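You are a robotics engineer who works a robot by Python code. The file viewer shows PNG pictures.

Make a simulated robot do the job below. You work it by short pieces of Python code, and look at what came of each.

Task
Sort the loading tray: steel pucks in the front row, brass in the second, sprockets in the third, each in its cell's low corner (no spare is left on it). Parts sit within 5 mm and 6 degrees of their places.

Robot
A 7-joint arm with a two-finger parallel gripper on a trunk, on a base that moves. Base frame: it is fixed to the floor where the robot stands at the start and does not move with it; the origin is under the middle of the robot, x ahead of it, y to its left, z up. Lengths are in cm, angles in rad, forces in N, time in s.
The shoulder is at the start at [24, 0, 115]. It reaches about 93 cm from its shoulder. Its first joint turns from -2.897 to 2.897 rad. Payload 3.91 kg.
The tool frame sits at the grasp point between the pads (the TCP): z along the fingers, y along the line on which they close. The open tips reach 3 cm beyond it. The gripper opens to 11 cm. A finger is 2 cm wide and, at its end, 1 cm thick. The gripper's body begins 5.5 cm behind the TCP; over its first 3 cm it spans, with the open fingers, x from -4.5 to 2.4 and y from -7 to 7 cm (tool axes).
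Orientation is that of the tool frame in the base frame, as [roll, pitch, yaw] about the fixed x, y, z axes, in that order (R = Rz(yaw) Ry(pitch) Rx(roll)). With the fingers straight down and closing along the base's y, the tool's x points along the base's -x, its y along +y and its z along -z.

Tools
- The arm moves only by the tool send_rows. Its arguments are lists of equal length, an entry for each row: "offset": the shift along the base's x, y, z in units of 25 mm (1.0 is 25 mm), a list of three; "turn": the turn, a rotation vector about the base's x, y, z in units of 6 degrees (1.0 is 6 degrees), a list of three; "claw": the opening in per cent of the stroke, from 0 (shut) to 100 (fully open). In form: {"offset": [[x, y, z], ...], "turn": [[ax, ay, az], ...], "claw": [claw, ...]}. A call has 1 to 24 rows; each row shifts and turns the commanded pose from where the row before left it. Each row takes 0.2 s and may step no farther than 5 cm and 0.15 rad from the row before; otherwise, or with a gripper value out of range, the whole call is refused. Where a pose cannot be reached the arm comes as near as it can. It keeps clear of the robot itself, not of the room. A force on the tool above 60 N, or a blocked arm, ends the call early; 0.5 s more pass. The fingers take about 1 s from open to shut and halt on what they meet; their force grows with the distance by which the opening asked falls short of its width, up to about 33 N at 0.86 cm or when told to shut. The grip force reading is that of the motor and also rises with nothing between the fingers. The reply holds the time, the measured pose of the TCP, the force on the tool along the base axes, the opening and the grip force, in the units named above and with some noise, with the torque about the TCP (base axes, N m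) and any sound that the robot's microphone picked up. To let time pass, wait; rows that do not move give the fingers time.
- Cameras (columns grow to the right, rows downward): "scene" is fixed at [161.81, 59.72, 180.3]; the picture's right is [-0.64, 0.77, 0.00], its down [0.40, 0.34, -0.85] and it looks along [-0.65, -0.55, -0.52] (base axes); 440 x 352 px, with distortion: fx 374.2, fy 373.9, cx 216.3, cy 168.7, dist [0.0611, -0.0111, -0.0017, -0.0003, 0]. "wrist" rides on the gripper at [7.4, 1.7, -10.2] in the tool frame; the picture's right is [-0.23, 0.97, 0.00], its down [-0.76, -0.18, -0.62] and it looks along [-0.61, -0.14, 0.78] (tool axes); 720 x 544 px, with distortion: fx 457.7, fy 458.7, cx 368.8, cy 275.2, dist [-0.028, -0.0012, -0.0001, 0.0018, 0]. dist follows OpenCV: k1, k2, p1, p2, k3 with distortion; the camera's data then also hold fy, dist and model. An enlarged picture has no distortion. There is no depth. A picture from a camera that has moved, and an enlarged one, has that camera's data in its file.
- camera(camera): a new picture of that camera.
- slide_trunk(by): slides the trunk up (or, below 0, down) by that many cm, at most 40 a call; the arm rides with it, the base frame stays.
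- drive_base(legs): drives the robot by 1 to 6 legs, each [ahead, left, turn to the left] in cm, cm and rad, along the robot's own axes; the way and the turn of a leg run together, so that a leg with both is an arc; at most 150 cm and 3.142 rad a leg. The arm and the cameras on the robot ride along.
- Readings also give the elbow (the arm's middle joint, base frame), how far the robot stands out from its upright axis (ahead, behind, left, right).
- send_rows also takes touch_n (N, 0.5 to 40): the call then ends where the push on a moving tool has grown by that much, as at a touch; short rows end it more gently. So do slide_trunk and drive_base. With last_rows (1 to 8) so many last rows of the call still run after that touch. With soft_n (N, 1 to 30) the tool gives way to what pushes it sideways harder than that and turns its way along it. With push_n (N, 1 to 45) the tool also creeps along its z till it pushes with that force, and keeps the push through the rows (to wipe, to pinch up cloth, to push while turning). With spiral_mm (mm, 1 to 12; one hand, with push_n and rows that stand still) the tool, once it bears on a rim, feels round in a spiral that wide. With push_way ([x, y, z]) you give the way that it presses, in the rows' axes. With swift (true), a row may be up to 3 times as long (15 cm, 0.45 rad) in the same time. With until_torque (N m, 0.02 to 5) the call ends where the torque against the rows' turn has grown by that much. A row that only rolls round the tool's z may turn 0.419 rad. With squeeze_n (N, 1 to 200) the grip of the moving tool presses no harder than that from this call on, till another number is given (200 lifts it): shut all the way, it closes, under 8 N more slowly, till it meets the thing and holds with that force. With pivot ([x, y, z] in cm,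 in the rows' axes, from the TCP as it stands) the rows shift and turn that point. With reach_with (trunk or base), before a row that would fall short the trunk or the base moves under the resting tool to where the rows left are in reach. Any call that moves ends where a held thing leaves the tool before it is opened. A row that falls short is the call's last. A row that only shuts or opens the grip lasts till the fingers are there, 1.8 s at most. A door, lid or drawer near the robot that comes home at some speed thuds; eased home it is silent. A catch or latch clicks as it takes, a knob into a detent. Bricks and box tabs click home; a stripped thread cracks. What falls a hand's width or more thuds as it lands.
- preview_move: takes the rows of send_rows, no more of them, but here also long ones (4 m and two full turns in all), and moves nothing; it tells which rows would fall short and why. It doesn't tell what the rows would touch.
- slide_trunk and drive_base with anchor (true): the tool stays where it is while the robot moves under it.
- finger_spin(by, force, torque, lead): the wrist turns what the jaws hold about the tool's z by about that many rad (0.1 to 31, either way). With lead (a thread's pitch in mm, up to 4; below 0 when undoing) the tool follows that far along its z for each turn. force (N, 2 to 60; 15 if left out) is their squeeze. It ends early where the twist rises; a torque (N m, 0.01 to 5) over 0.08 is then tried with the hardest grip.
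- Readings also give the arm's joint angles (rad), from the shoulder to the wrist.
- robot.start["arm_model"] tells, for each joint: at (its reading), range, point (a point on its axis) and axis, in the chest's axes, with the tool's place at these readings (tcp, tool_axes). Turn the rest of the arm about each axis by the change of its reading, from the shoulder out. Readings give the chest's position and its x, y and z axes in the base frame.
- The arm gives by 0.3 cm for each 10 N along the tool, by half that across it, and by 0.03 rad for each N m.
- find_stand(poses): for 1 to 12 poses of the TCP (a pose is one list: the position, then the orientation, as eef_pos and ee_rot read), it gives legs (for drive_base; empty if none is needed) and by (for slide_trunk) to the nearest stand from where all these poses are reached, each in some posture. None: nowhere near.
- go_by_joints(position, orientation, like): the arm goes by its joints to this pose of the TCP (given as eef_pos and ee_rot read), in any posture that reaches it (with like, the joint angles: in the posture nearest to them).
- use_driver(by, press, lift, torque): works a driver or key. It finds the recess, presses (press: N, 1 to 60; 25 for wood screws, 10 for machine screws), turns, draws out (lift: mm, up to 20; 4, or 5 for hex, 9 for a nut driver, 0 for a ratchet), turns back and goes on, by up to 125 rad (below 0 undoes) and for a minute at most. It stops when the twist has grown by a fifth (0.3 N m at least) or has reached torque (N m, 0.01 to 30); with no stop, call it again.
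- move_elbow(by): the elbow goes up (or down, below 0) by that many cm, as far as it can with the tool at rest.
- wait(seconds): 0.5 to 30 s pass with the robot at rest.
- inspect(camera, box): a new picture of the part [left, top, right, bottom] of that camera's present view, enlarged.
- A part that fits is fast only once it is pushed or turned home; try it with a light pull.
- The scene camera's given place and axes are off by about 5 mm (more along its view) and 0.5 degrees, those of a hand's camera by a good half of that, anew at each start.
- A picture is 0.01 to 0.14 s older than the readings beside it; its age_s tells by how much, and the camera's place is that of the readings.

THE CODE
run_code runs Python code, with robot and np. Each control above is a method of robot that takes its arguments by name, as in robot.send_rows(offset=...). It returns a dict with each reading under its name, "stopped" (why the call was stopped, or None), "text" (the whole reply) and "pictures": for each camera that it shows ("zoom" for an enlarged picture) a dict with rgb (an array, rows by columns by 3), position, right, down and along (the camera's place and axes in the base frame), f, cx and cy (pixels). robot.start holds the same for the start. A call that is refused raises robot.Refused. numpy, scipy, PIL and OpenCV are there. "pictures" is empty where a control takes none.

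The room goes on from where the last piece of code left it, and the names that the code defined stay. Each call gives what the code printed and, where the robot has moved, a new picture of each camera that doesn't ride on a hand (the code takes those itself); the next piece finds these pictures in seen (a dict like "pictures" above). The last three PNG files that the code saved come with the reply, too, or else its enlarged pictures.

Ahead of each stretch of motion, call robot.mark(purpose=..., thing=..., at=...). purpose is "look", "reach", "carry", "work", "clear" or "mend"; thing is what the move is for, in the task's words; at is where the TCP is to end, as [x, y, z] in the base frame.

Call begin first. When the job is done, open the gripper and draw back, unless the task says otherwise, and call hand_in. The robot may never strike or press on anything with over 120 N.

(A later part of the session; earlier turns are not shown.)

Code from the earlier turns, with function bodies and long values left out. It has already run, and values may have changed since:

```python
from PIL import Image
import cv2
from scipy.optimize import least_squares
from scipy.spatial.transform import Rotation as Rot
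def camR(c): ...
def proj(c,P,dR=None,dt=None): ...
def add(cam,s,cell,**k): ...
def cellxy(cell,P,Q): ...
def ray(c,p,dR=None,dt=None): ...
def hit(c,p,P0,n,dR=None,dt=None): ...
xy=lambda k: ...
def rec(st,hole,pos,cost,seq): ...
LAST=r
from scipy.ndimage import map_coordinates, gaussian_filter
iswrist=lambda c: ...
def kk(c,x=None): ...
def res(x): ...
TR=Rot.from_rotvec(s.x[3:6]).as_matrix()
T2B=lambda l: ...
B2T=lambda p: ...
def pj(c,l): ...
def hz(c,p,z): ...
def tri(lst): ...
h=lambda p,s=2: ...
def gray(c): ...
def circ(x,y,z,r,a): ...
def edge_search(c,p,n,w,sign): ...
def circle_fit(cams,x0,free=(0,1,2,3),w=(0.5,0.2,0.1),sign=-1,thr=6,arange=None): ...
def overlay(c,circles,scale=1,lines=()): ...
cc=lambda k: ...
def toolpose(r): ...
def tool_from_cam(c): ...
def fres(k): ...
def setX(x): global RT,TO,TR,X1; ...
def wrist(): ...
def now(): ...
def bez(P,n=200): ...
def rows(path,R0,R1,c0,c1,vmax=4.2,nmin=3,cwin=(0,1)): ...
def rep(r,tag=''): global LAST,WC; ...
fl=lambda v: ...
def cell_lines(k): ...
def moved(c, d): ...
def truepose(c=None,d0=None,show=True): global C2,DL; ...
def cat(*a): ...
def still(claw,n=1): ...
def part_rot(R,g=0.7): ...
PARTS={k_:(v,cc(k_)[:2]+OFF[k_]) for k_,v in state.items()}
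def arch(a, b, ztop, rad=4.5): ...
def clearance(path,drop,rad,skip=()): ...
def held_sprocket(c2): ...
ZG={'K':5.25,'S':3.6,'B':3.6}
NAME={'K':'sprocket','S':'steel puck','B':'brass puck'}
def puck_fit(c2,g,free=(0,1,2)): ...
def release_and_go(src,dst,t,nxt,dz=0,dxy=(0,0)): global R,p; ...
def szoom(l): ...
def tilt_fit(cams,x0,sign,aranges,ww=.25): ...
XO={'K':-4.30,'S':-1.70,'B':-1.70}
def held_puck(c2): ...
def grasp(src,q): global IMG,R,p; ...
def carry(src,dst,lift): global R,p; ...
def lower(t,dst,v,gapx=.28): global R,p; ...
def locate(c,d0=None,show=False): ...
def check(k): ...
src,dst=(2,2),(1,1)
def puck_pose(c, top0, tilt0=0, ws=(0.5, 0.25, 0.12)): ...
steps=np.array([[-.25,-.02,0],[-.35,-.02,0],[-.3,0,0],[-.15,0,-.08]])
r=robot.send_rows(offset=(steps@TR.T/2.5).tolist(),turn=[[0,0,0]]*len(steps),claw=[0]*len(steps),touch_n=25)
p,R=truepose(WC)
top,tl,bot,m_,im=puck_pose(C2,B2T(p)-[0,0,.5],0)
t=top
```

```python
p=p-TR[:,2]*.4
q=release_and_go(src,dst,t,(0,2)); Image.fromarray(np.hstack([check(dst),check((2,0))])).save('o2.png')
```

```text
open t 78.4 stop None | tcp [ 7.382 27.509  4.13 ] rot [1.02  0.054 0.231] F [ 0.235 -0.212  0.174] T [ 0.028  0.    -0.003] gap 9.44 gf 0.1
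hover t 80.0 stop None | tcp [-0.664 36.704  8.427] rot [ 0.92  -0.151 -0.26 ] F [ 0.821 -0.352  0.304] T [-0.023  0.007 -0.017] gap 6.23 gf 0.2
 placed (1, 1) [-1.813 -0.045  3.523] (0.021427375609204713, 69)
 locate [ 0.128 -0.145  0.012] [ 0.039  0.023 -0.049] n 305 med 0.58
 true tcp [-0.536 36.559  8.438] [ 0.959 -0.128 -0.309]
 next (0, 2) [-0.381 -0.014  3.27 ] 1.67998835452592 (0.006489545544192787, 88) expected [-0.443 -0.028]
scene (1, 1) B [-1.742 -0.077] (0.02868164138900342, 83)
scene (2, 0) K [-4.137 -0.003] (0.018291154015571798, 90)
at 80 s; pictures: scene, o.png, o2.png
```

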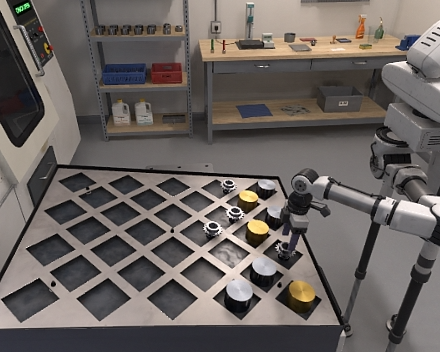

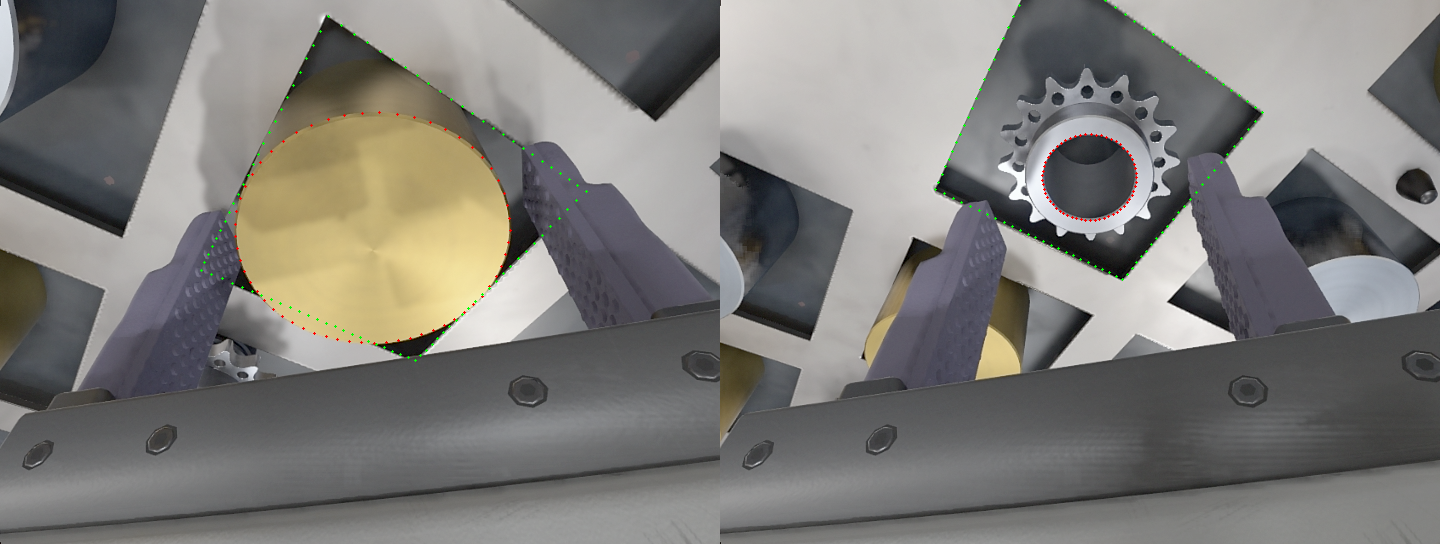

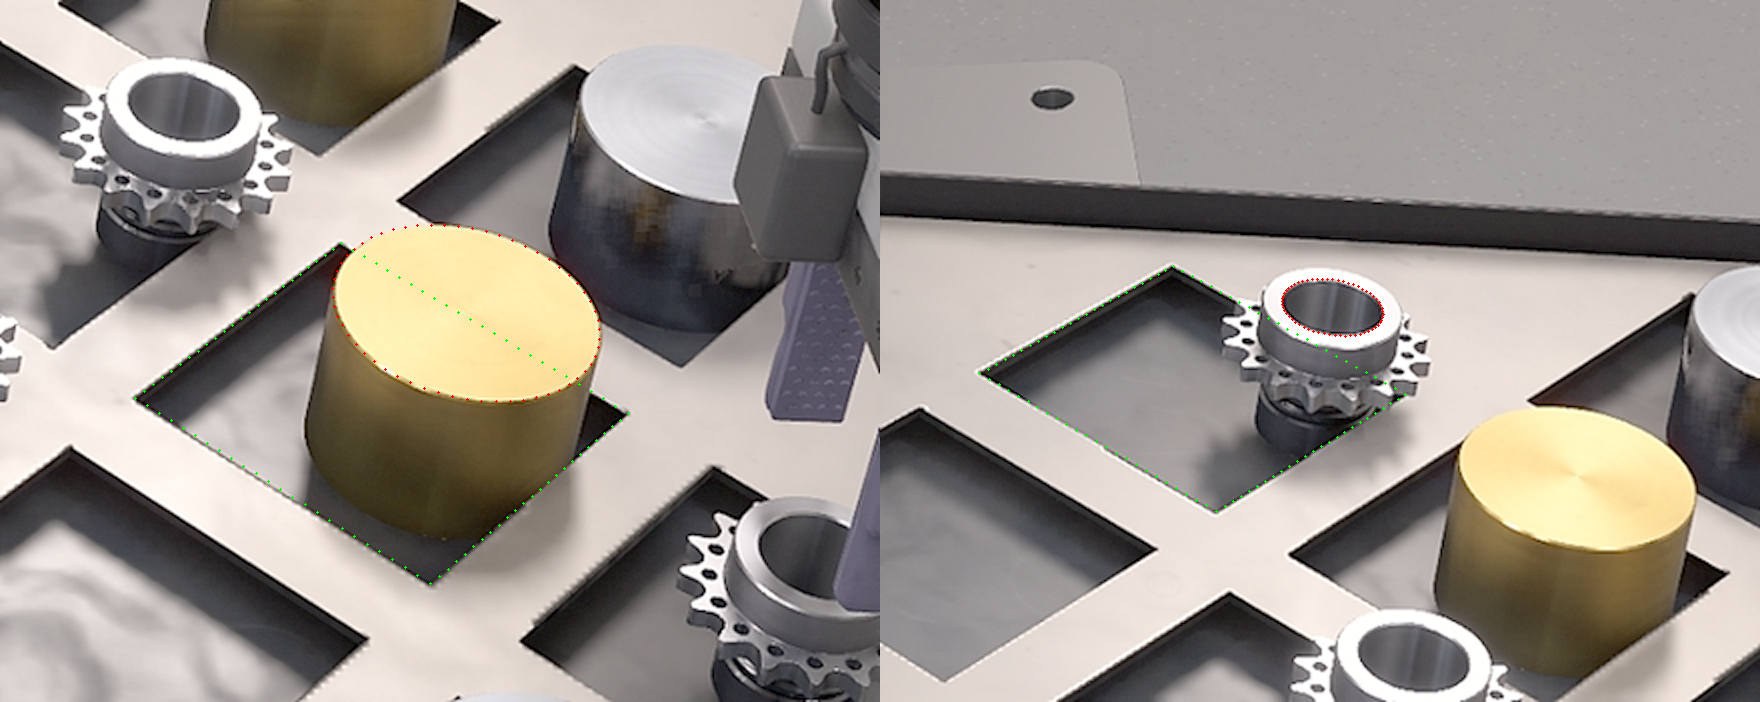

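```python
_pr=part_rot
def part_rot(R,g=0.7): return Rot.from_rotvec(0.85*Rot.from_matrix(RT@R.T).as_rotvec()).as_matrix()@R
XO['K']=-4.36
src,dst=(0,2),(2,2)
t0=grasp(src,q); t=carry(src,dst,6.0); t=lower(t,dst,'K',gapx=.42)
```

```text
grip t 82.3 stop None | tcp [-0.35  36.833  5.577] rot [-0.032  0.057  0.422] F [-0.83  -0.283  0.202] T [-0.001 -0.    -0.01 ] gap 4.48 gf 32.8
 locate [ 0.017 -0.165 -0.13 ] [ 0.061 -0.003 -0.112] n 189 med 0.79
 true tcp [-0.332 36.668  5.446] [0.029 0.053 0.309]
 part top [-0.482 36.649  3.44 ] in tool [ 0.148 -0.019  2.006] (0.004867530075007731, 88)
clearance 1.9625335486487658
carry t 84.4 stop None | tcp [14.046 36.62   8.51 ] rot [-0.146  0.042  0.383] F [-0.195  0.065 -2.193] T [-0.006 -0.007  0.011] gap 4.48 gf 33.0
 aim [14.178 36.563  8.446]
 locate [ 0.103 -0.079 -0.125] [ 0.171 -0.003 -0.008] n 300 med 0.4
 true tcp [14.149 36.54   8.385] [0.024 0.038 0.376]
 part top [13.985 36.524  6.399] in tool [ 0.163 -0.017  1.986] (0.005084563882903348, 87)
 rel [-4.254 -0.039  6.399]
lower t 86.1 stop None | tcp [13.978 36.797  5.617] rot [-0.015  0.014  0.369] F [ 0.008 -0.003 -1.109] T [ 0.049 -0.007 -0.006] gap 4.48 gf 32.9
 locate [ 0.033 -0.278 -0.123] [0.079 0.028 0.059] n 199 med 0.43
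 true tcp [14.01  36.519  5.494] [0.064 0.042 0.428]
 part top [13.861 36.501  3.49 ] in tool [ 0.148 -0.019  2.004] (0.005098385403627725, 89)
 rel [-4.378 -0.062  3.49 ]
at 86 s; pictures: scene, o.png
```

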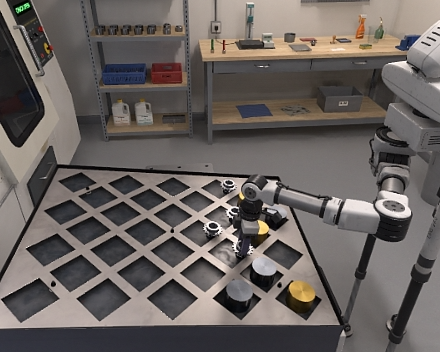

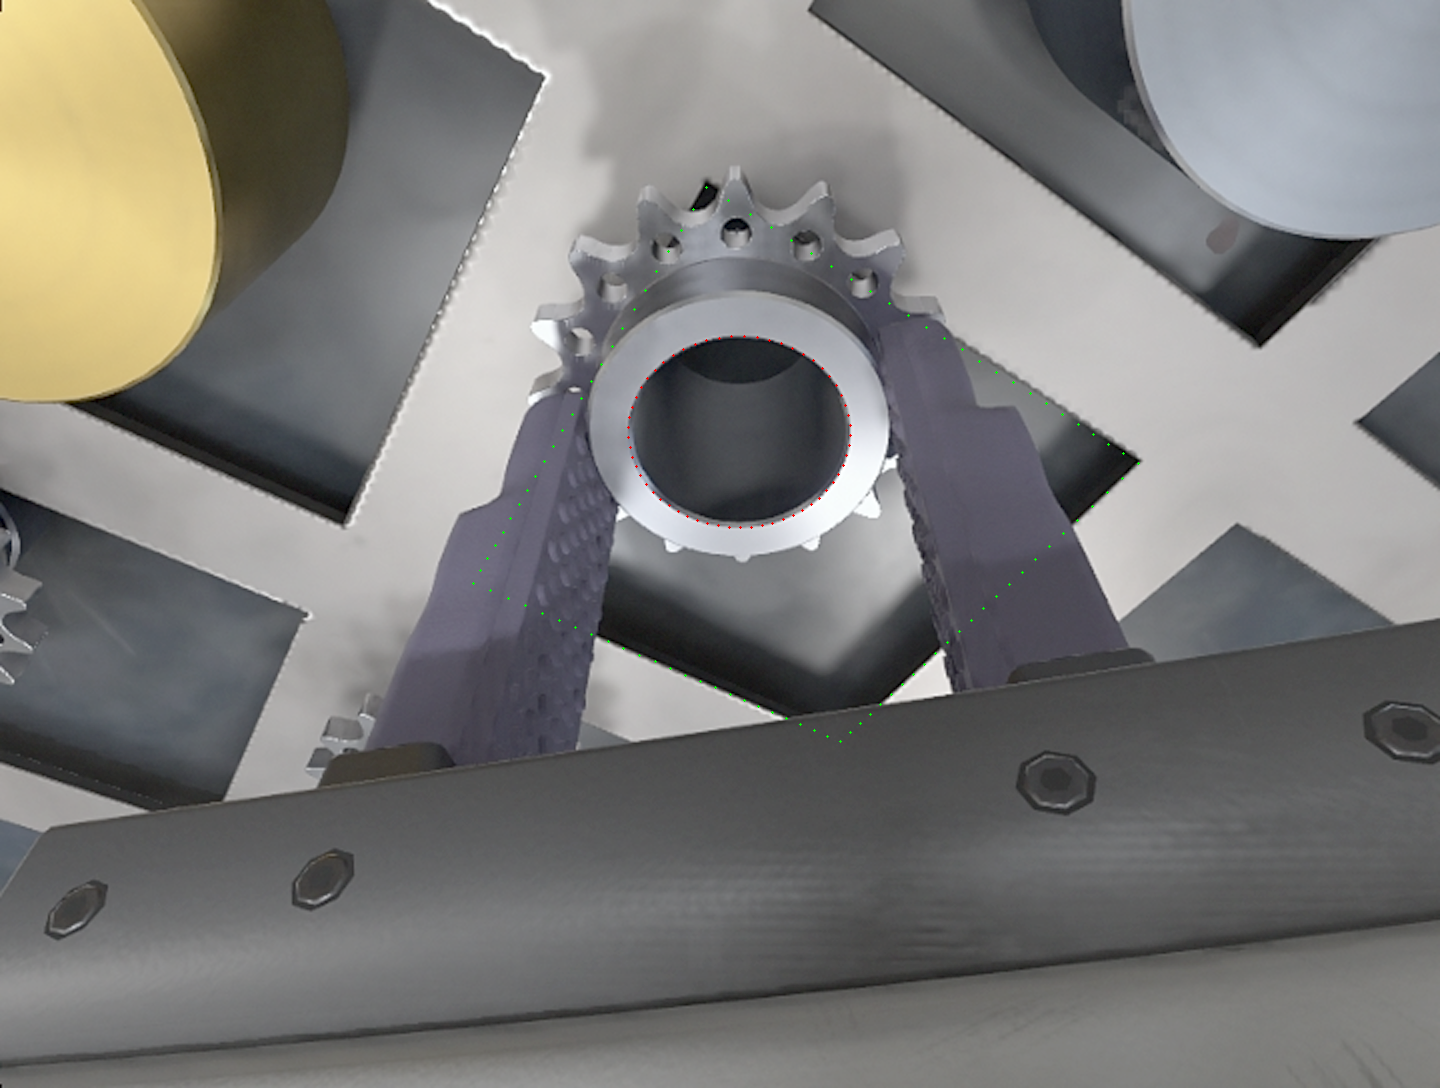

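```python
q=release_and_go(src,dst,t,(1,2)); Image.open('o.png').save('o1.png')
assert np.linalg.norm(q-PARTS[(1,2)][1])<.4
ZG.update(S=3.65,B=3.65)
def carry(src,dst,lift,gapx=.55):
    global p,R
    v=PARTS[src][0]
    a=B2T(p); b=cc(dst)+[XO[v]+gapx+.12,0,a[2]+3.1]
    path=arch(a,b,a[2]+lift,rad=min(4.5,lift-2.5)); cl=clearance(path,a[2]+1.5,3.75,[src]); print('clearance',cl); assert cl>1.0
    robot.mark(purpose='carry',thing=NAME[v],at=fl(T2B(cc(dst)+[XO[v],0,ZG[v]])))
    r=robot.send_rows(**rows(T2B(path),R,R,0,0,vmax=3.8 if v=='K' else 2.6)); rep(r,'carry'); print(' aim',b)
    d0=DL.copy(); d0[3:]=0
    p,R=truepose(WC,d0); t=held_sprocket(C2) if v=='K' else held_puck(C2); print(' rel',t-cc(dst))
    if v!='K':
        top,tl,bot,m_,im=puck_pose(C2,t,0,ws=(.3,.15,.1)); print(' pose',top-cc(dst),np.degrees(tl),bot-cc(dst),m_); Image.fromarray(im).save('o.png')
    else: Image.fromarray(overlay(C2,[(*t,1.66)],2,cell_lines(dst))).save('o.png')
    return t
src,dst=(1,2),(0,2)
t0=grasp(src,q+[.06,0]); t=carry(src,dst,5.5)
```

```text
open t 86.8 stop None | tcp [14.027 36.742  5.498] rot [0.102 0.077 0.445] F [ 0.323  0.35  -1.45 ] T [-0.005  0.021  0.021] gap 6.3 gf 0.0
hover t 88.2 stop None | tcp [ 9.157 46.032  8.651] rot [-0.212  0.272 -0.325] F [ 0.468 -0.778 -0.256] T [ 0.062 -0.007 -0.018] gap 9.49 gf 0.1
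 placed (2, 2) [-4.406 -0.113  3.478] (0.004668246935672249, 88)
 locate [ 0.051 -0.175 -0.146] [ 0.115 -0.051 -0.227] n 291 med 0.53
 true tcp [ 9.208 45.857  8.505] [-0.096  0.222 -0.552]
 next (1, 2) [-0.094 -0.01   3.45 ] 3.7335869198863314 (0.00886258296268494, 72) expected [-0.04   0.054]
grip t 90.7 stop None | tcp [ 8.972 45.871  3.689] rot [ 0.014 -0.173  0.192] F [-0.199  0.495  0.124] T [ 0.104 -0.021 -0.023] gap 7.51 gf 32.7
 locate [ 0.021 -0.154 -0.035] [-0.025 -0.008 -0.148] n 159 med 0.4
 true tcp [ 8.993 45.717  3.654] [-0.011 -0.181  0.044]
 part top [ 8.988 45.682  3.523] in tool [ 0.006 -0.036  0.13 ] (0.007900676650056226, 60)
clearance 1.9244437749211505
carry t 93.3 stop None | tcp [-1.085 36.633  6.738] rot [0.058 0.138 0.148] F [ -2.295  -0.612 -17.751] T [-0.014  0.057  0.002] gap 7.51 gf 33.1
 aim [-1.1   36.563  6.754]
 locate [-0.003 -0.158 -0.02 ] [ 0.043  0.023 -0.04 ] n 157 med 0.65
 true tcp [-1.088 36.476  6.718] [0.101 0.161 0.109]
 part top [-1.098 36.448  6.614] in tool [ 0.01  -0.028  0.104] (0.008949685423877085, 81)
 rel [-1.098 -0.115  6.614]
 pose [-1.076 -0.129  6.567] -0.5835310083393545 [-1.026 -0.129  1.617] 0.010958799315522239
at 93 s; pictures: scene, o1.png, o.png
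```

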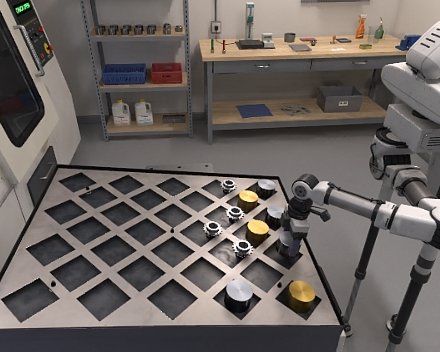

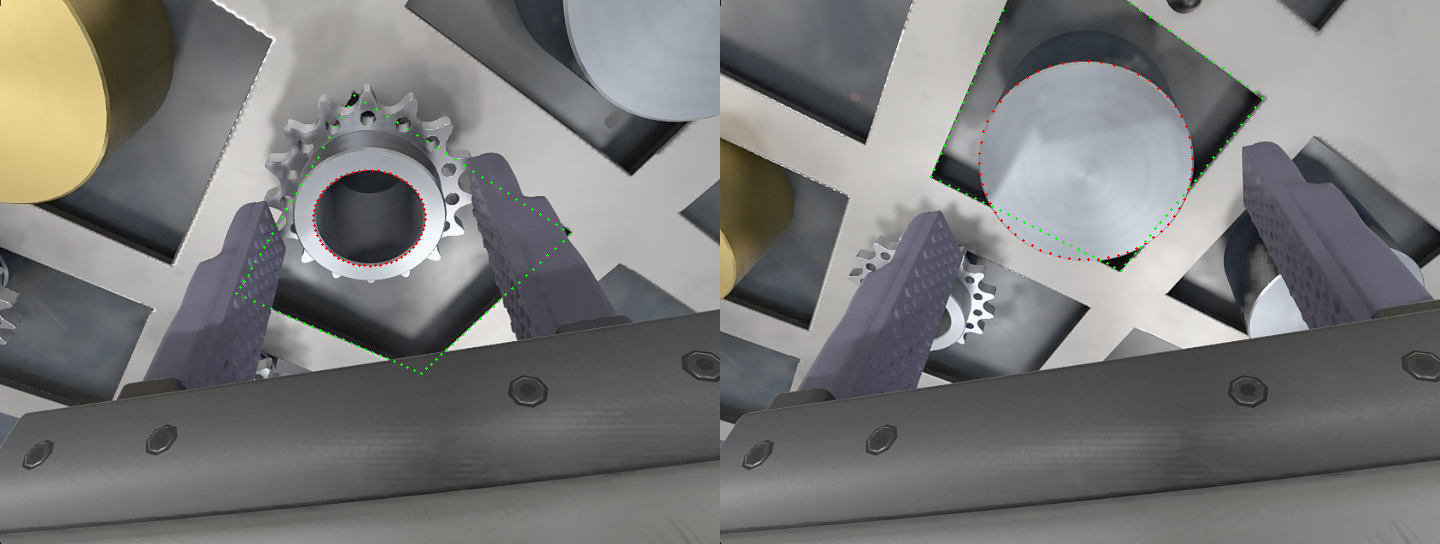

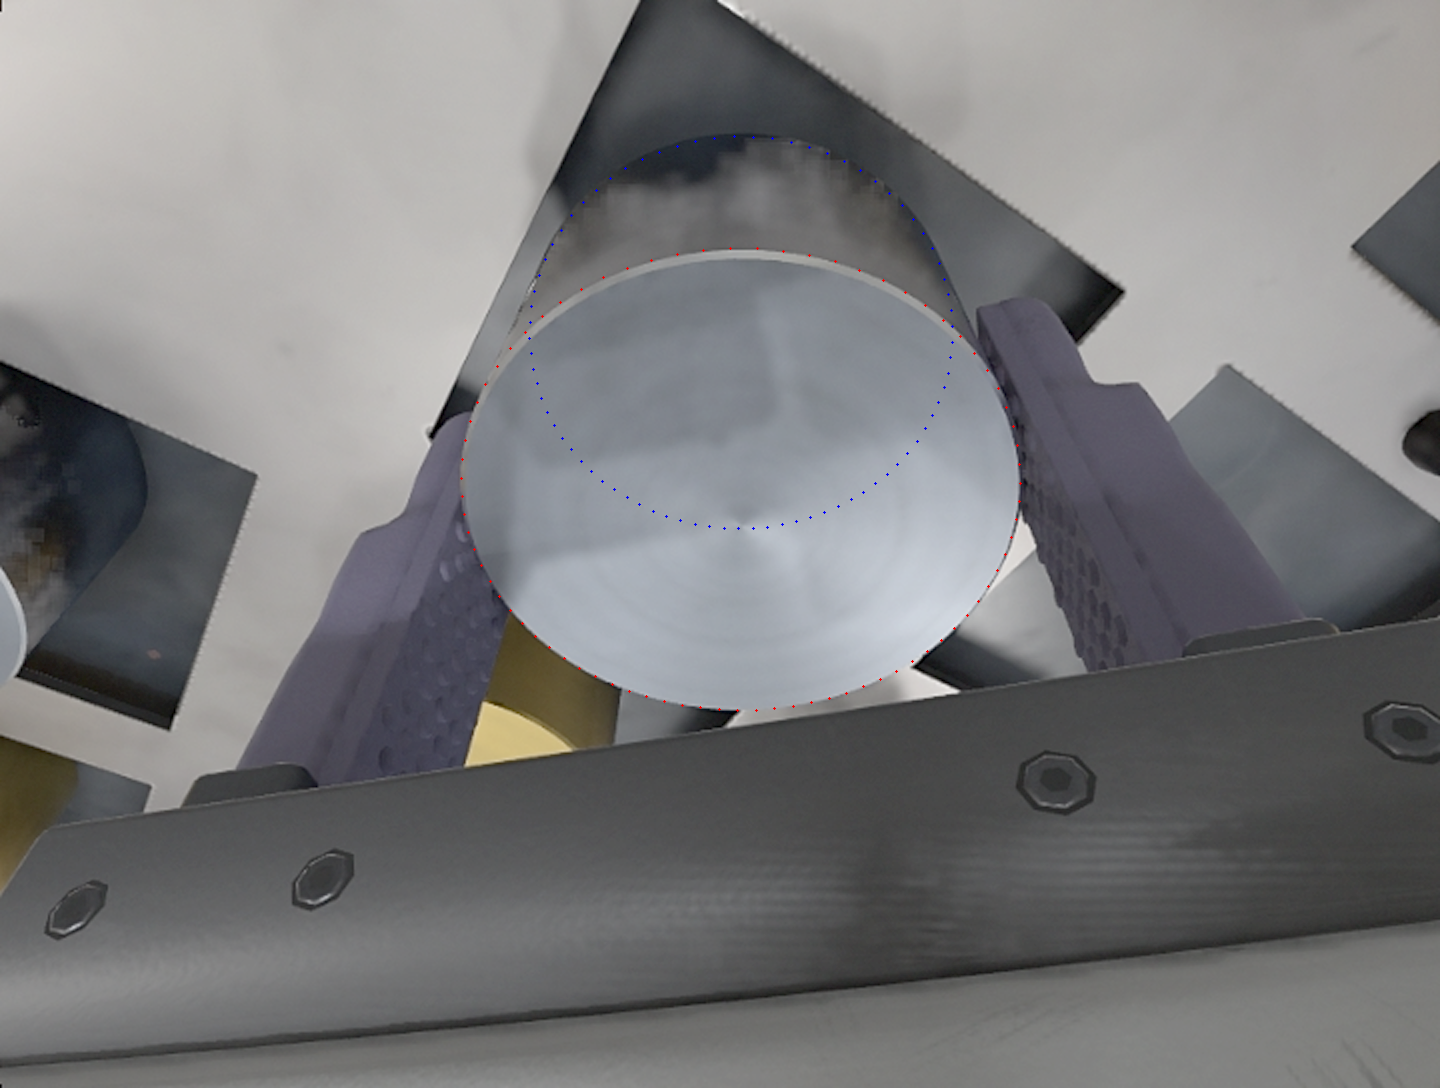

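```python
EXTRA=.45
def seated(t,dst,v):
    e=t-cc(dst); return LAST['stopped'] is None and np.hypot(e[0]-XO[v],e[1])<.22 and e[2]<3.65
t=lower(t,dst,'S',gapx=.55); Image.open('o.png').resize((720,544)).save('o1.png')
if seated(t,dst,'S'):
    p=p-TR[:,2]*.45
    q=release_and_go(src,dst,t,(0,3)); Image.fromarray(np.hstack([check(dst),check((2,2))])).save('o2.png')
```

```text
lower t 95.3 stop None | tcp [-1.737 36.625  3.727] rot [-0.203 -0.162  0.129] F [ 1.905  0.141 -0.735] T [ 0.055  0.191 -0.078] gap 7.51 gf 32.6
 locate [-0.011 -0.034 -0.087] [ 0.025  0.005 -0.031] n 86 med 0.34
 true tcp [-1.748 36.591  3.64 ] [-0.178 -0.157  0.098]
 part top [-1.764 36.561  3.539] in tool [ 0.016 -0.029  0.101] (0.014291401886892707, 75)
 rel [-1.764 -0.002  3.539]
open t 97.1 stop None | tcp [-1.789 36.598  3.891] rot [-0.079 -0.093  0.237] F [-1.137  0.069 -0.567] T [ 0.007 -0.021 -0.001] gap 9.49 gf 0.0
hover t 99.1 stop None | tcp [-0.182 54.994  8.625] rot [0.024 0.148 0.078] F [-0.245  0.425  0.331] T [-0.014 -0.014  0.002] gap 9.49 gf 0.0
 placed (0, 2) [-1.794 -0.006  3.535] (0.013382795120846946, 77)
 locate [ 0.174 -0.147 -0.13 ] [-0.04   0.017 -0.127] n 203 med 0.45
 true tcp [-0.008 54.847  8.495] [-0.016  0.165 -0.049]
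 next (0, 3) [-0.053 -0.046  3.45 ] 3.6883315154309866 (0.008885740912401907, 69) expected [-0.143 -0.083]
scene (0, 2) S [-1.681  0.095] (0.01951559646744494, 44)
scene (2, 2) K [-4.237 -0.152] (0.014536264398017695, 90)
at 99 s; pictures: scene, o1.png, o.png, o2.png
```

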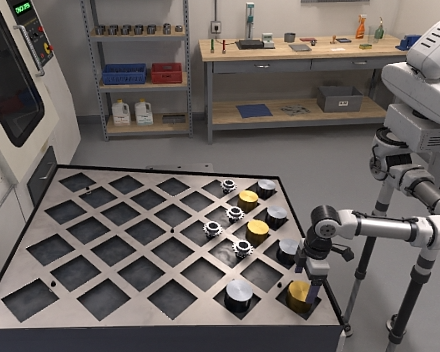

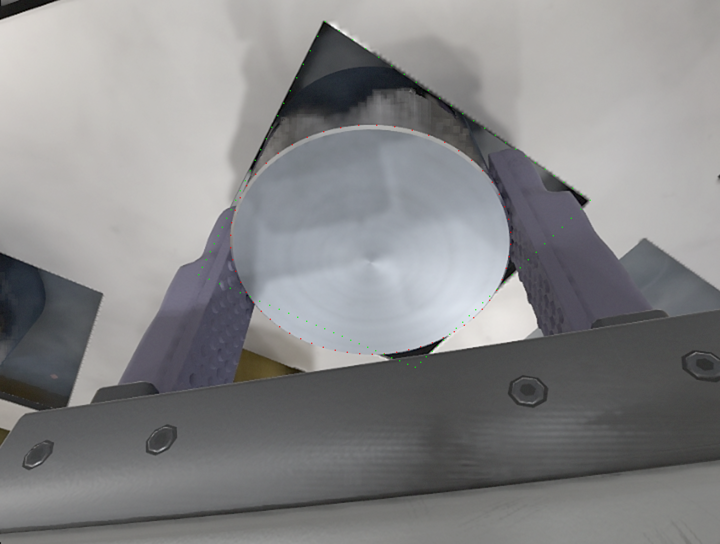

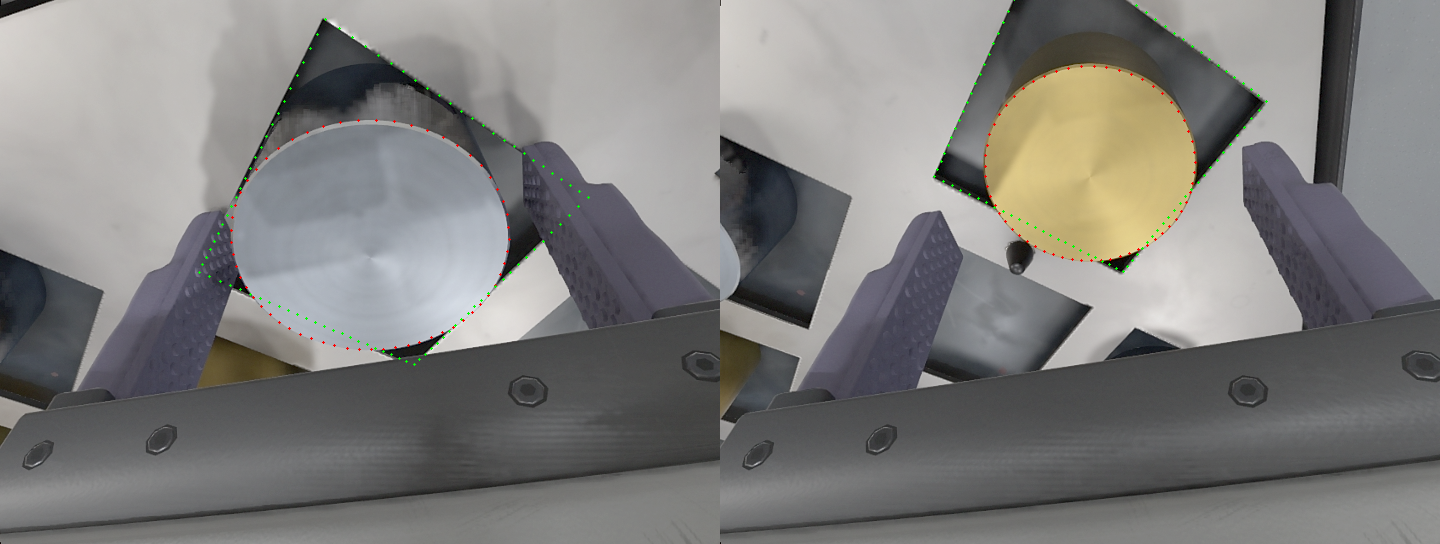

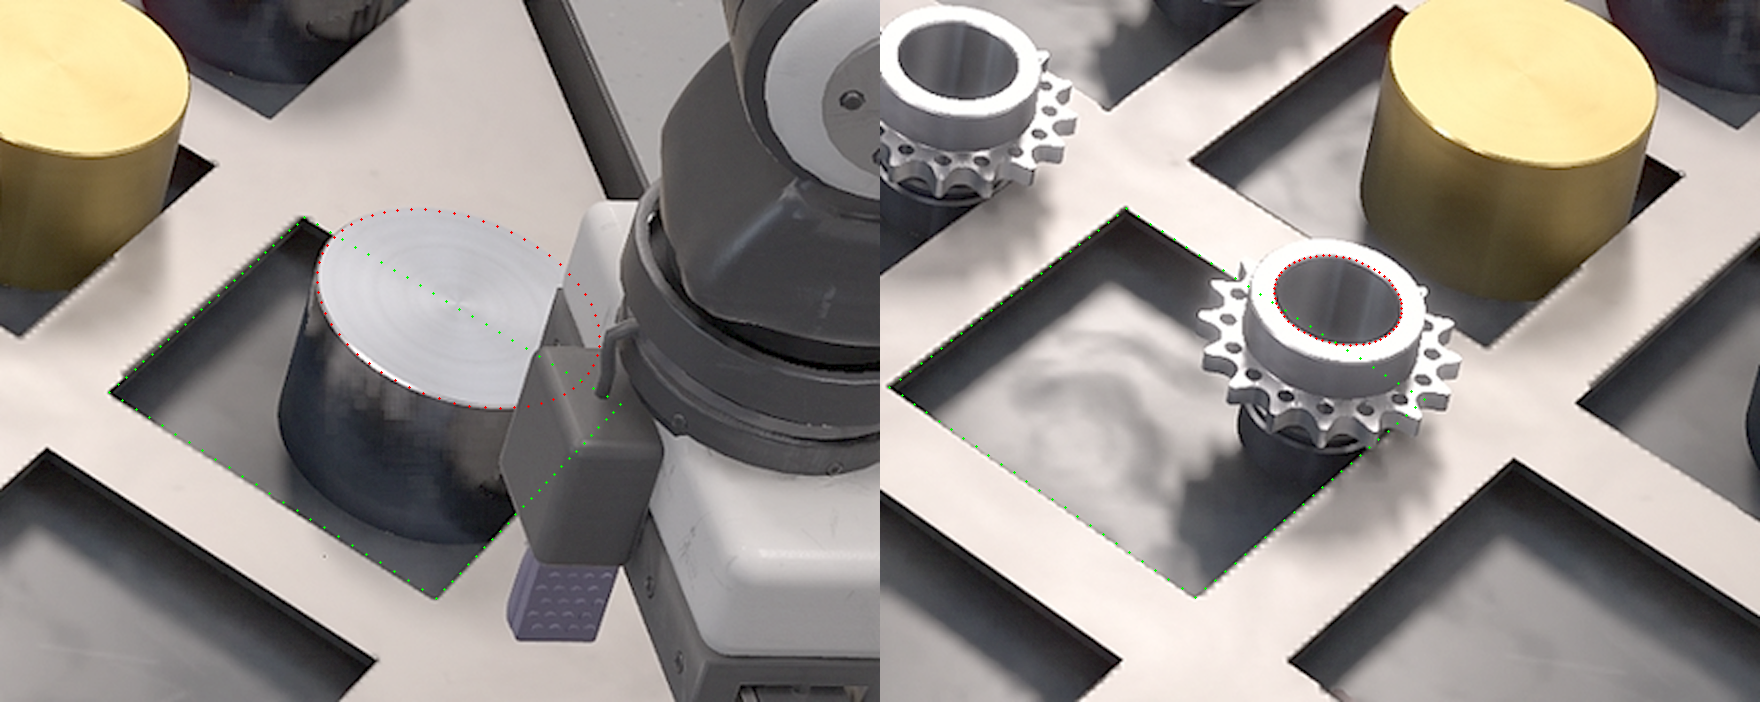

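```python
src,dst=(0,3),(1,2)
t0=grasp(src,q+[.1,0]); t=carry(src,dst,6.0)
```

```text
grip t 101.5 stop None | tcp [-0.185 54.816  3.949] rot [0.161 0.076 0.192] F [-0.65   0.428  1.689] T [-0.14  -0.071 -0.094] gap 7.48 gf 33.0
 locate [ 0.149 -0.008 -0.228] [ 0.001  0.018 -0.12 ] n 131 med 0.37
 true tcp [-0.036 54.808  3.721] [0.163 0.094 0.073]
 part top [-0.096 54.779  3.417] in tool [ 0.06  -0.03   0.304] (0.01590430475964144, 60)
clearance 1.296591856242819
carry t 104.7 stop None | tcp [ 7.839 45.746  7.02 ] rot [0.106 0.21  0.185] F [ -2.472   0.094 -18.034] T [ 0.027  0.014 -0.013] gap 7.47 gf 33.1
 aim [ 8.019 45.704  6.821]
 locate [ 0.124 -0.099 -0.1  ] [ 0.132 -0.025 -0.21 ] n 199 med 0.49
 true tcp [ 7.963 45.647  6.92 ] [ 0.238  0.184 -0.025]
 part top [ 7.957 45.599  6.404] in tool [ 0.004 -0.05   0.515] (0.00802374869648359, 62)
 rel [-1.162 -0.105  6.404]
 pose [-1.202 -0.089  6.428] -0.3669002350843333 [-1.171 -0.089  1.478] 0.011032940793823443
at 105 s; pictures: scene, o.png
```

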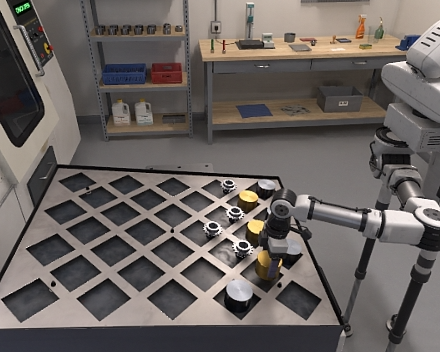

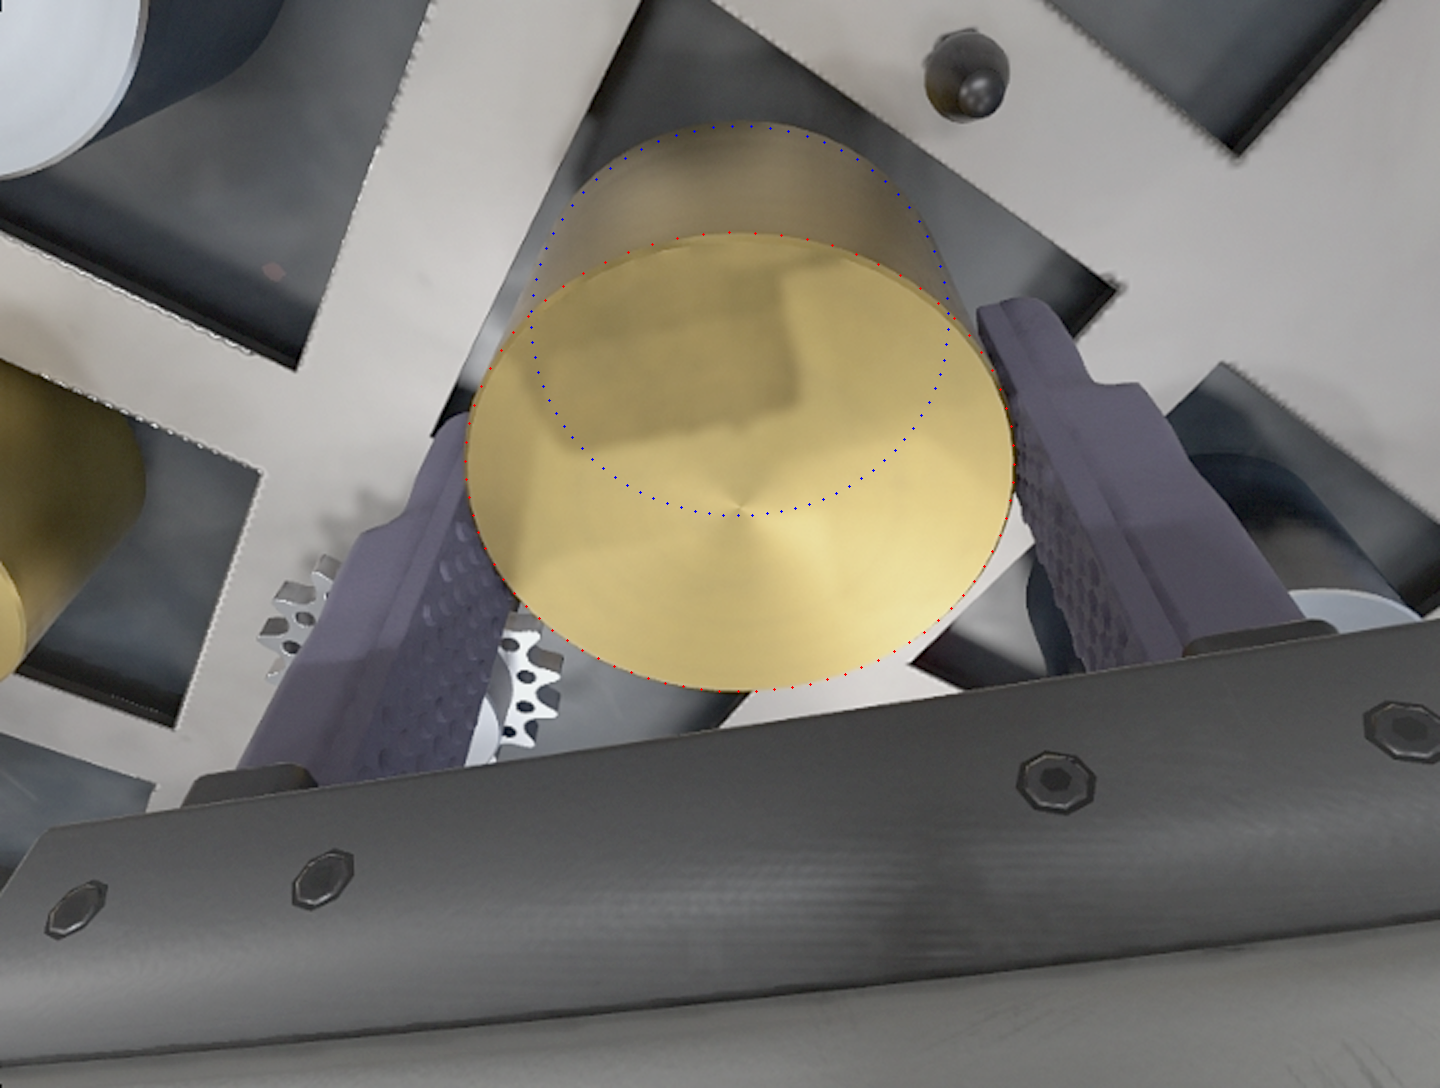

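```python
t=lower(t,dst,'B',gapx=.55); Image.open('o.png').resize((720,544)).save('o1.png')
if seated(t,dst,'B'):
    p=p-TR[:,2]*.45
    q=release_and_go(src,dst,t,(2,3)); Image.fromarray(np.hstack([check(dst),check((0,2))])).save('o2.png')
```

```text
lower t 106.7 stop None | tcp [ 7.295 45.845  4.066] rot [-0.067 -0.111  0.099] F [-0.261  0.13  -4.502] T [-0.345 -0.177 -0.089] gap 7.47 gf 32.8
 locate [ 0.135 -0.137 -0.073] [ 0.053  0.015 -0.103] n 147 med 0.53
 true tcp [ 7.43  45.708  3.993] [-0.014 -0.096 -0.005]
 part top [ 7.45  45.656  3.44 ] in tool [-0.02  -0.052  0.553] (0.005877235623330979, 53)
 rel [-1.669 -0.048  3.44 ]
open t 108.8 stop None | tcp [ 7.308 45.849  4.04 ] rot [-0.069 -0.082  0.077] F [0.176 0.284 0.28 ] T [ 0.    -0.014  0.   ] gap 9.49 gf 0.1
hover t 110.7 stop None | tcp [17.952 54.983  8.648] rot [0.253 0.064 0.186] F [-0.961  0.069 -0.287] T [ 0.029 -0.028  0.007] gap 9.49 gf 0.1
 placed (1, 2) [-1.902  0.097  3.554] (0.01635949068189757, 68)
 locate [ 0.183 -0.195 -0.134] [ 0.024 -0.002 -0.082] n 256 med 0.51
 true tcp [18.135 54.788  8.514] [0.277 0.062 0.104]
 next (2, 3) [-0.13  -0.078  3.45 ] 3.7236161041389186 (0.008064835223448252, 77) expected [-0.099  0.022]
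scene (1, 2) B [-1.678 -0.062] (0.014358698333212683, 67)
scene (0, 2) S [-1.644  0.092] (0.019783784549794348, 47)
at 111 s; pictures: scene, o1.png, o.png, o2.png
```

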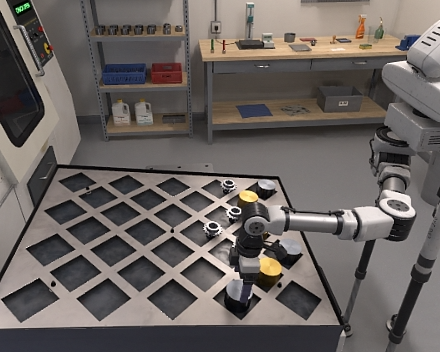

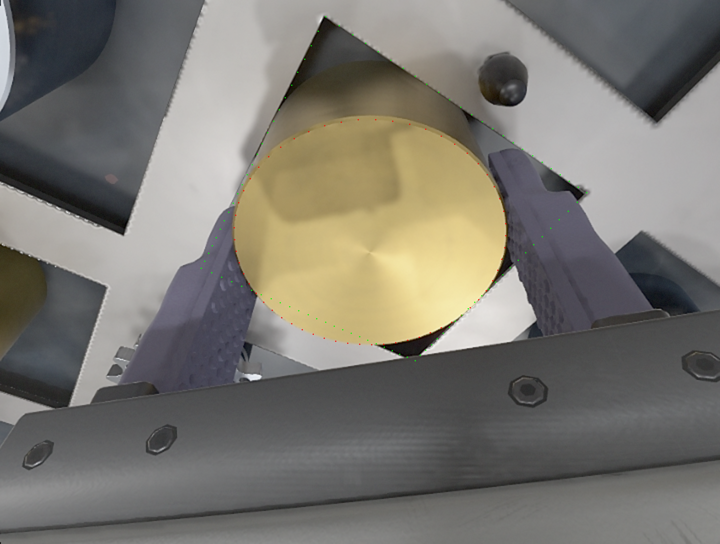

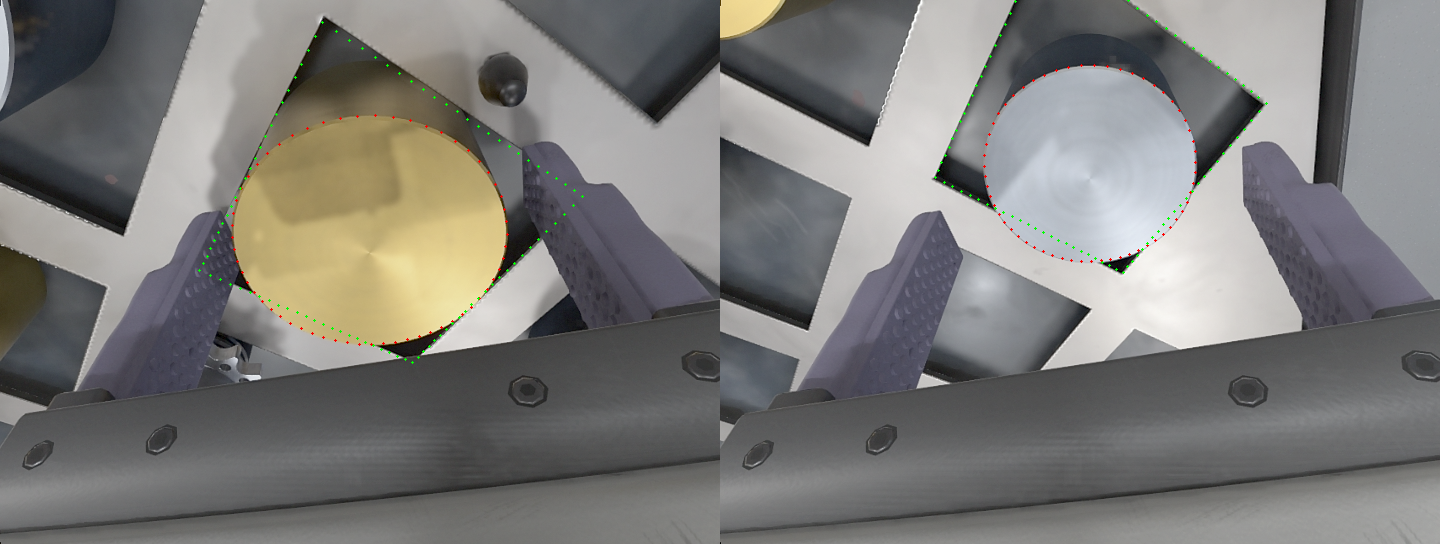

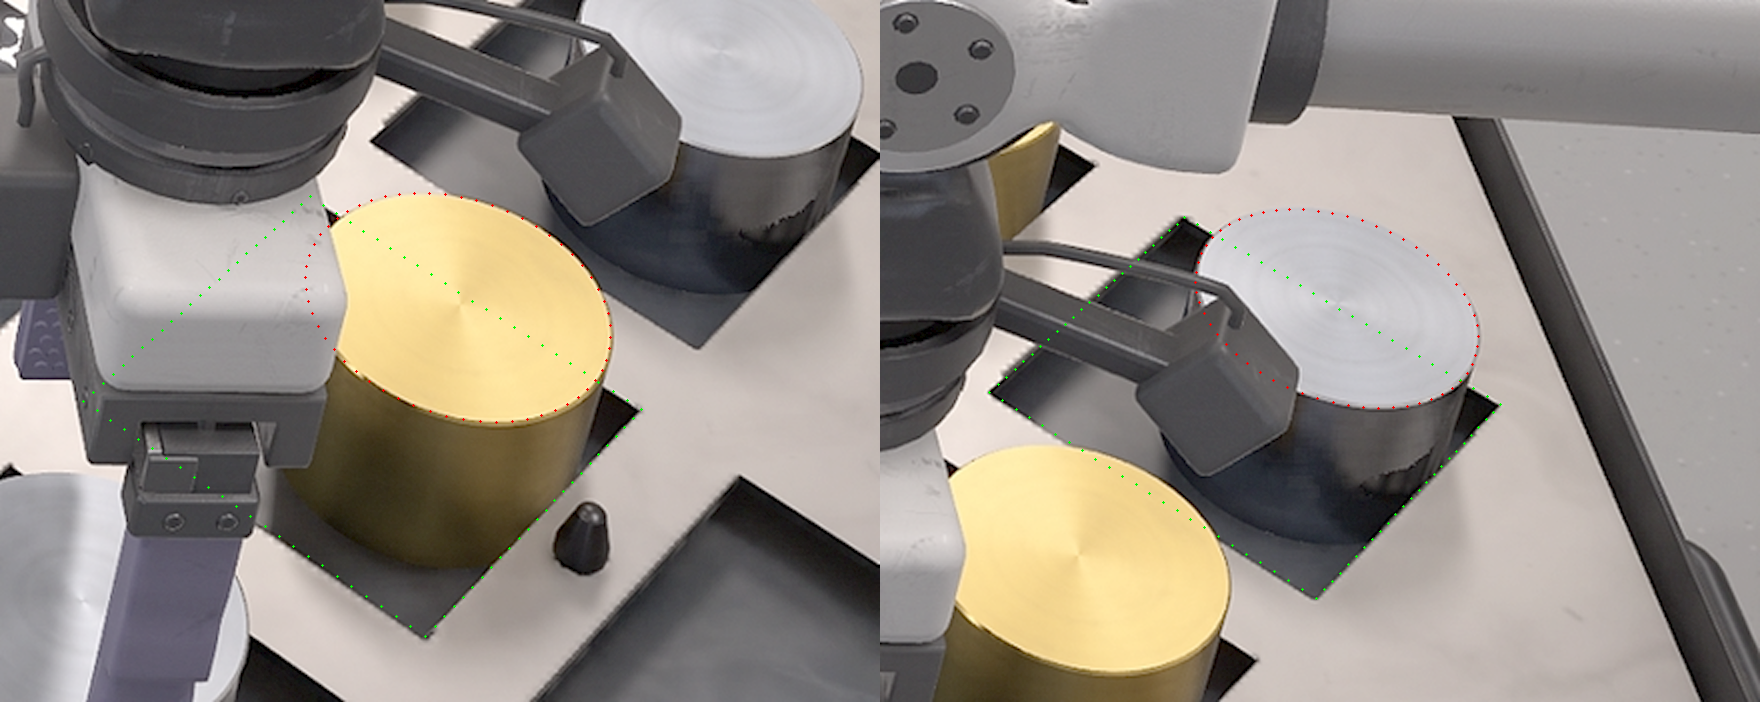

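```python
src,dst=(2,3),(0,3)
t0=grasp(src,q+[.08,.03]); t=carry(src,dst,6.0)
```

```text
grip t 113.2 stop None | tcp [17.981 54.972  3.598] rot [-0.156  0.07   0.056] F [-1.914 -4.525  0.647] T [ 0.314 -0.092 -0.058] gap 7.5 gf 32.7
 locate [ 0.223 -0.138 -0.004] [ 0.033  0.018 -0.112] n 163 med 0.44
 true tcp [18.204 54.834  3.594] [-0.122  0.088 -0.056]
 part top [18.122 54.798  3.448] in tool [ 0.082 -0.036  0.146] (0.007264403070196934, 61)
clearance 1.984702787908066
carry t 116.7 stop None | tcp [-1.217 55.062  6.667] rot [-0.159  0.174  0.246] F [ -2.712  -0.892 -16.491] T [0.036 0.05  0.006] gap 7.5 gf 33.2
 aim [-1.1   54.844  6.694]
 locate [ 0.206 -0.035 -0.064] [ 0.016  0.006 -0.184] n 122 med 0.48
 true tcp [-1.011 55.027  6.603] [-0.143  0.18   0.062]
 part top [-1.099 54.977  6.462] in tool [ 0.087 -0.049  0.142] (0.014928769084622928, 71)
 rel [-1.099  0.133  6.462]
 pose [-1.084  0.131  6.428] -0.81475467158011 [-1.013  0.131  1.478] 0.011443478462514367
at 117 s; pictures: scene, o.png
```

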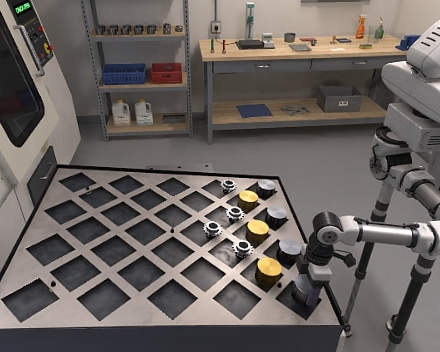

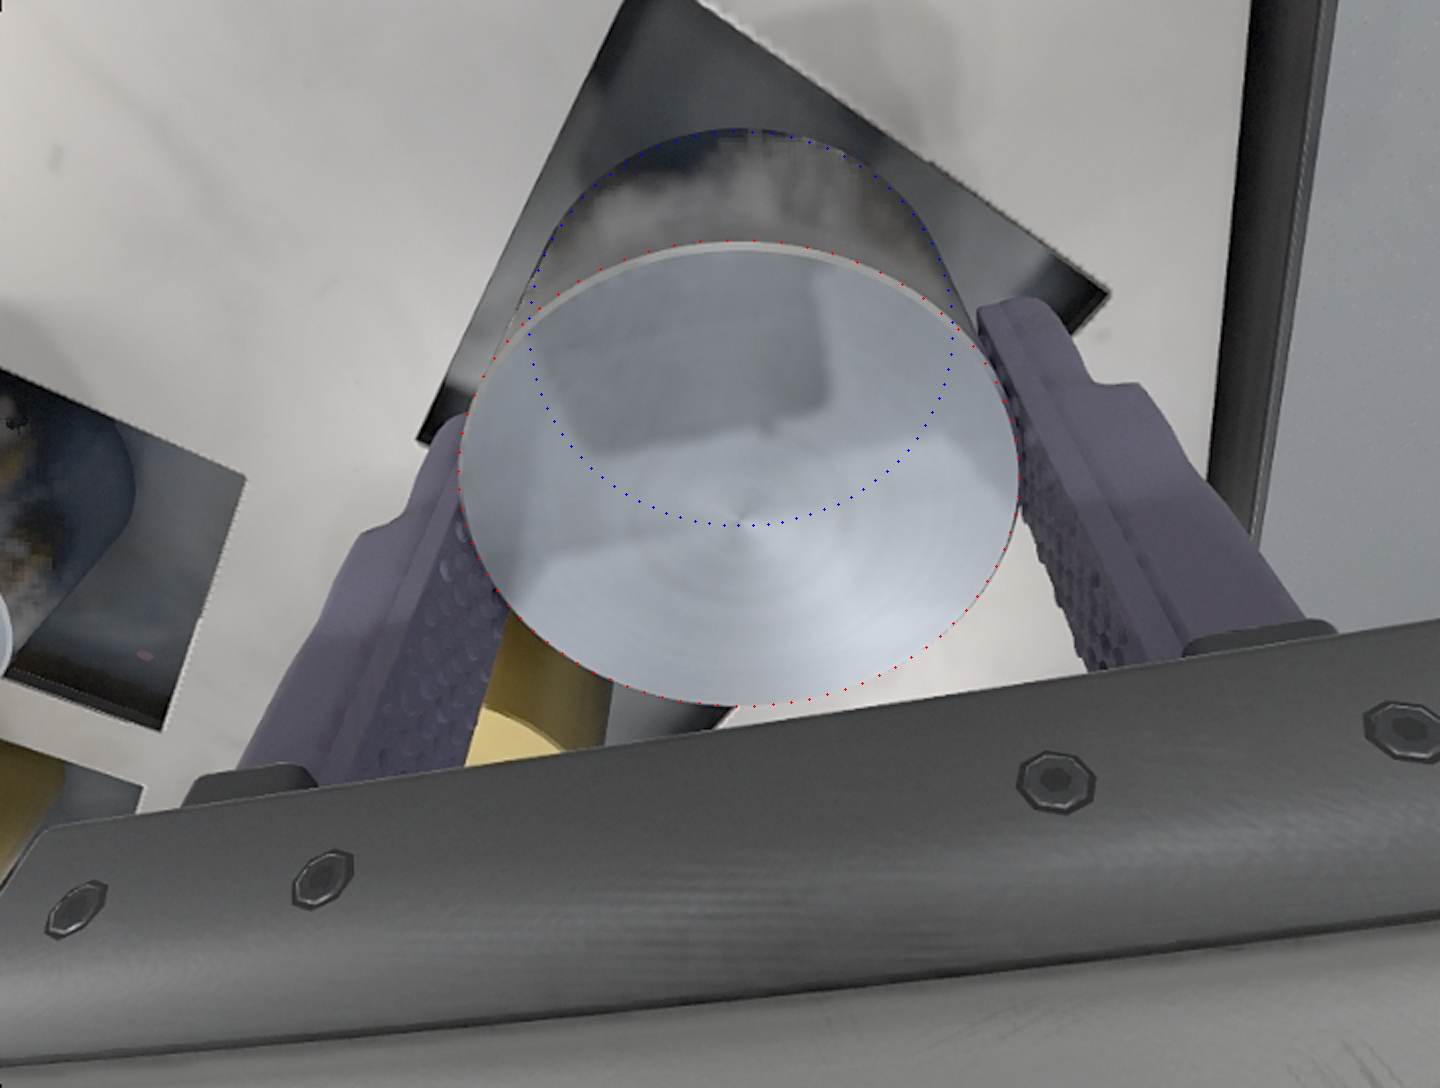

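```python
t=lower(t,dst,'S',gapx=.55); Image.open('o.png').resize((720,544)).save('o1.png')
if seated(t,dst,'S'):
    p=p-TR[:,2]*.45
    q=release_and_go(src,dst,t,(3,1)); Image.fromarray(np.hstack([check(dst),check((1,2))])).save('o2.png')
```

```text
lower t 118.9 stop None | tcp [-1.85  54.746  3.881] rot [-0.163 -0.008  0.104] F [ 1.873  0.267 -6.876] T [-0.043  0.007  0.056] gap 7.5 gf 33.2
 locate [ 0.122  0.074 -0.217] [ 0.057 -0.006 -0.014] n 72 med 0.52
 true tcp [-1.728 54.819  3.664] [-0.106 -0.015  0.09 ]
 part top [-1.828 54.792  3.55 ] in tool [ 0.101 -0.027  0.113] (0.01147042858807179, 79)
 rel [-1.828 -0.052  3.55 ]
open t 121.4 stop None | tcp [-1.852 54.757  3.831] rot [-0.202  0.061  0.136] F [-0.622 -0.143 -0.428] T [ 0.021  0.007 -0.003] gap 9.49 gf 0.1
hover t 124.6 stop None | tcp [22.875 27.296  8.738] rot [-0.01  -0.091  0.168] F [-0.225  0.847 -0.68 ] T [ 0.005  0.021 -0.021] gap 6.4 gf 0.0
 placed (0, 3) [-1.846 -0.047  3.562] (0.012271683249079235, 80)
 locate [-0.046 -0.106 -0.069] [ 0.093 -0.05   0.065] n 349 med 0.49
 true tcp [22.83  27.19   8.669] [ 0.083 -0.141  0.233]
 next (3, 1) [-4.298  0.021  3.27 ] 1.6863288712003313 (0.00466709091627826, 89) expected [-4.262 -0.016]
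scene (0, 3) S [-1.701  0.016] (0.012107556965952337, 68)
scene (1, 2) B [-1.681 -0.055] (0.01915401701367414, 84)
at 125 s; pictures: scene, o1.png, o.png, o2.png
```

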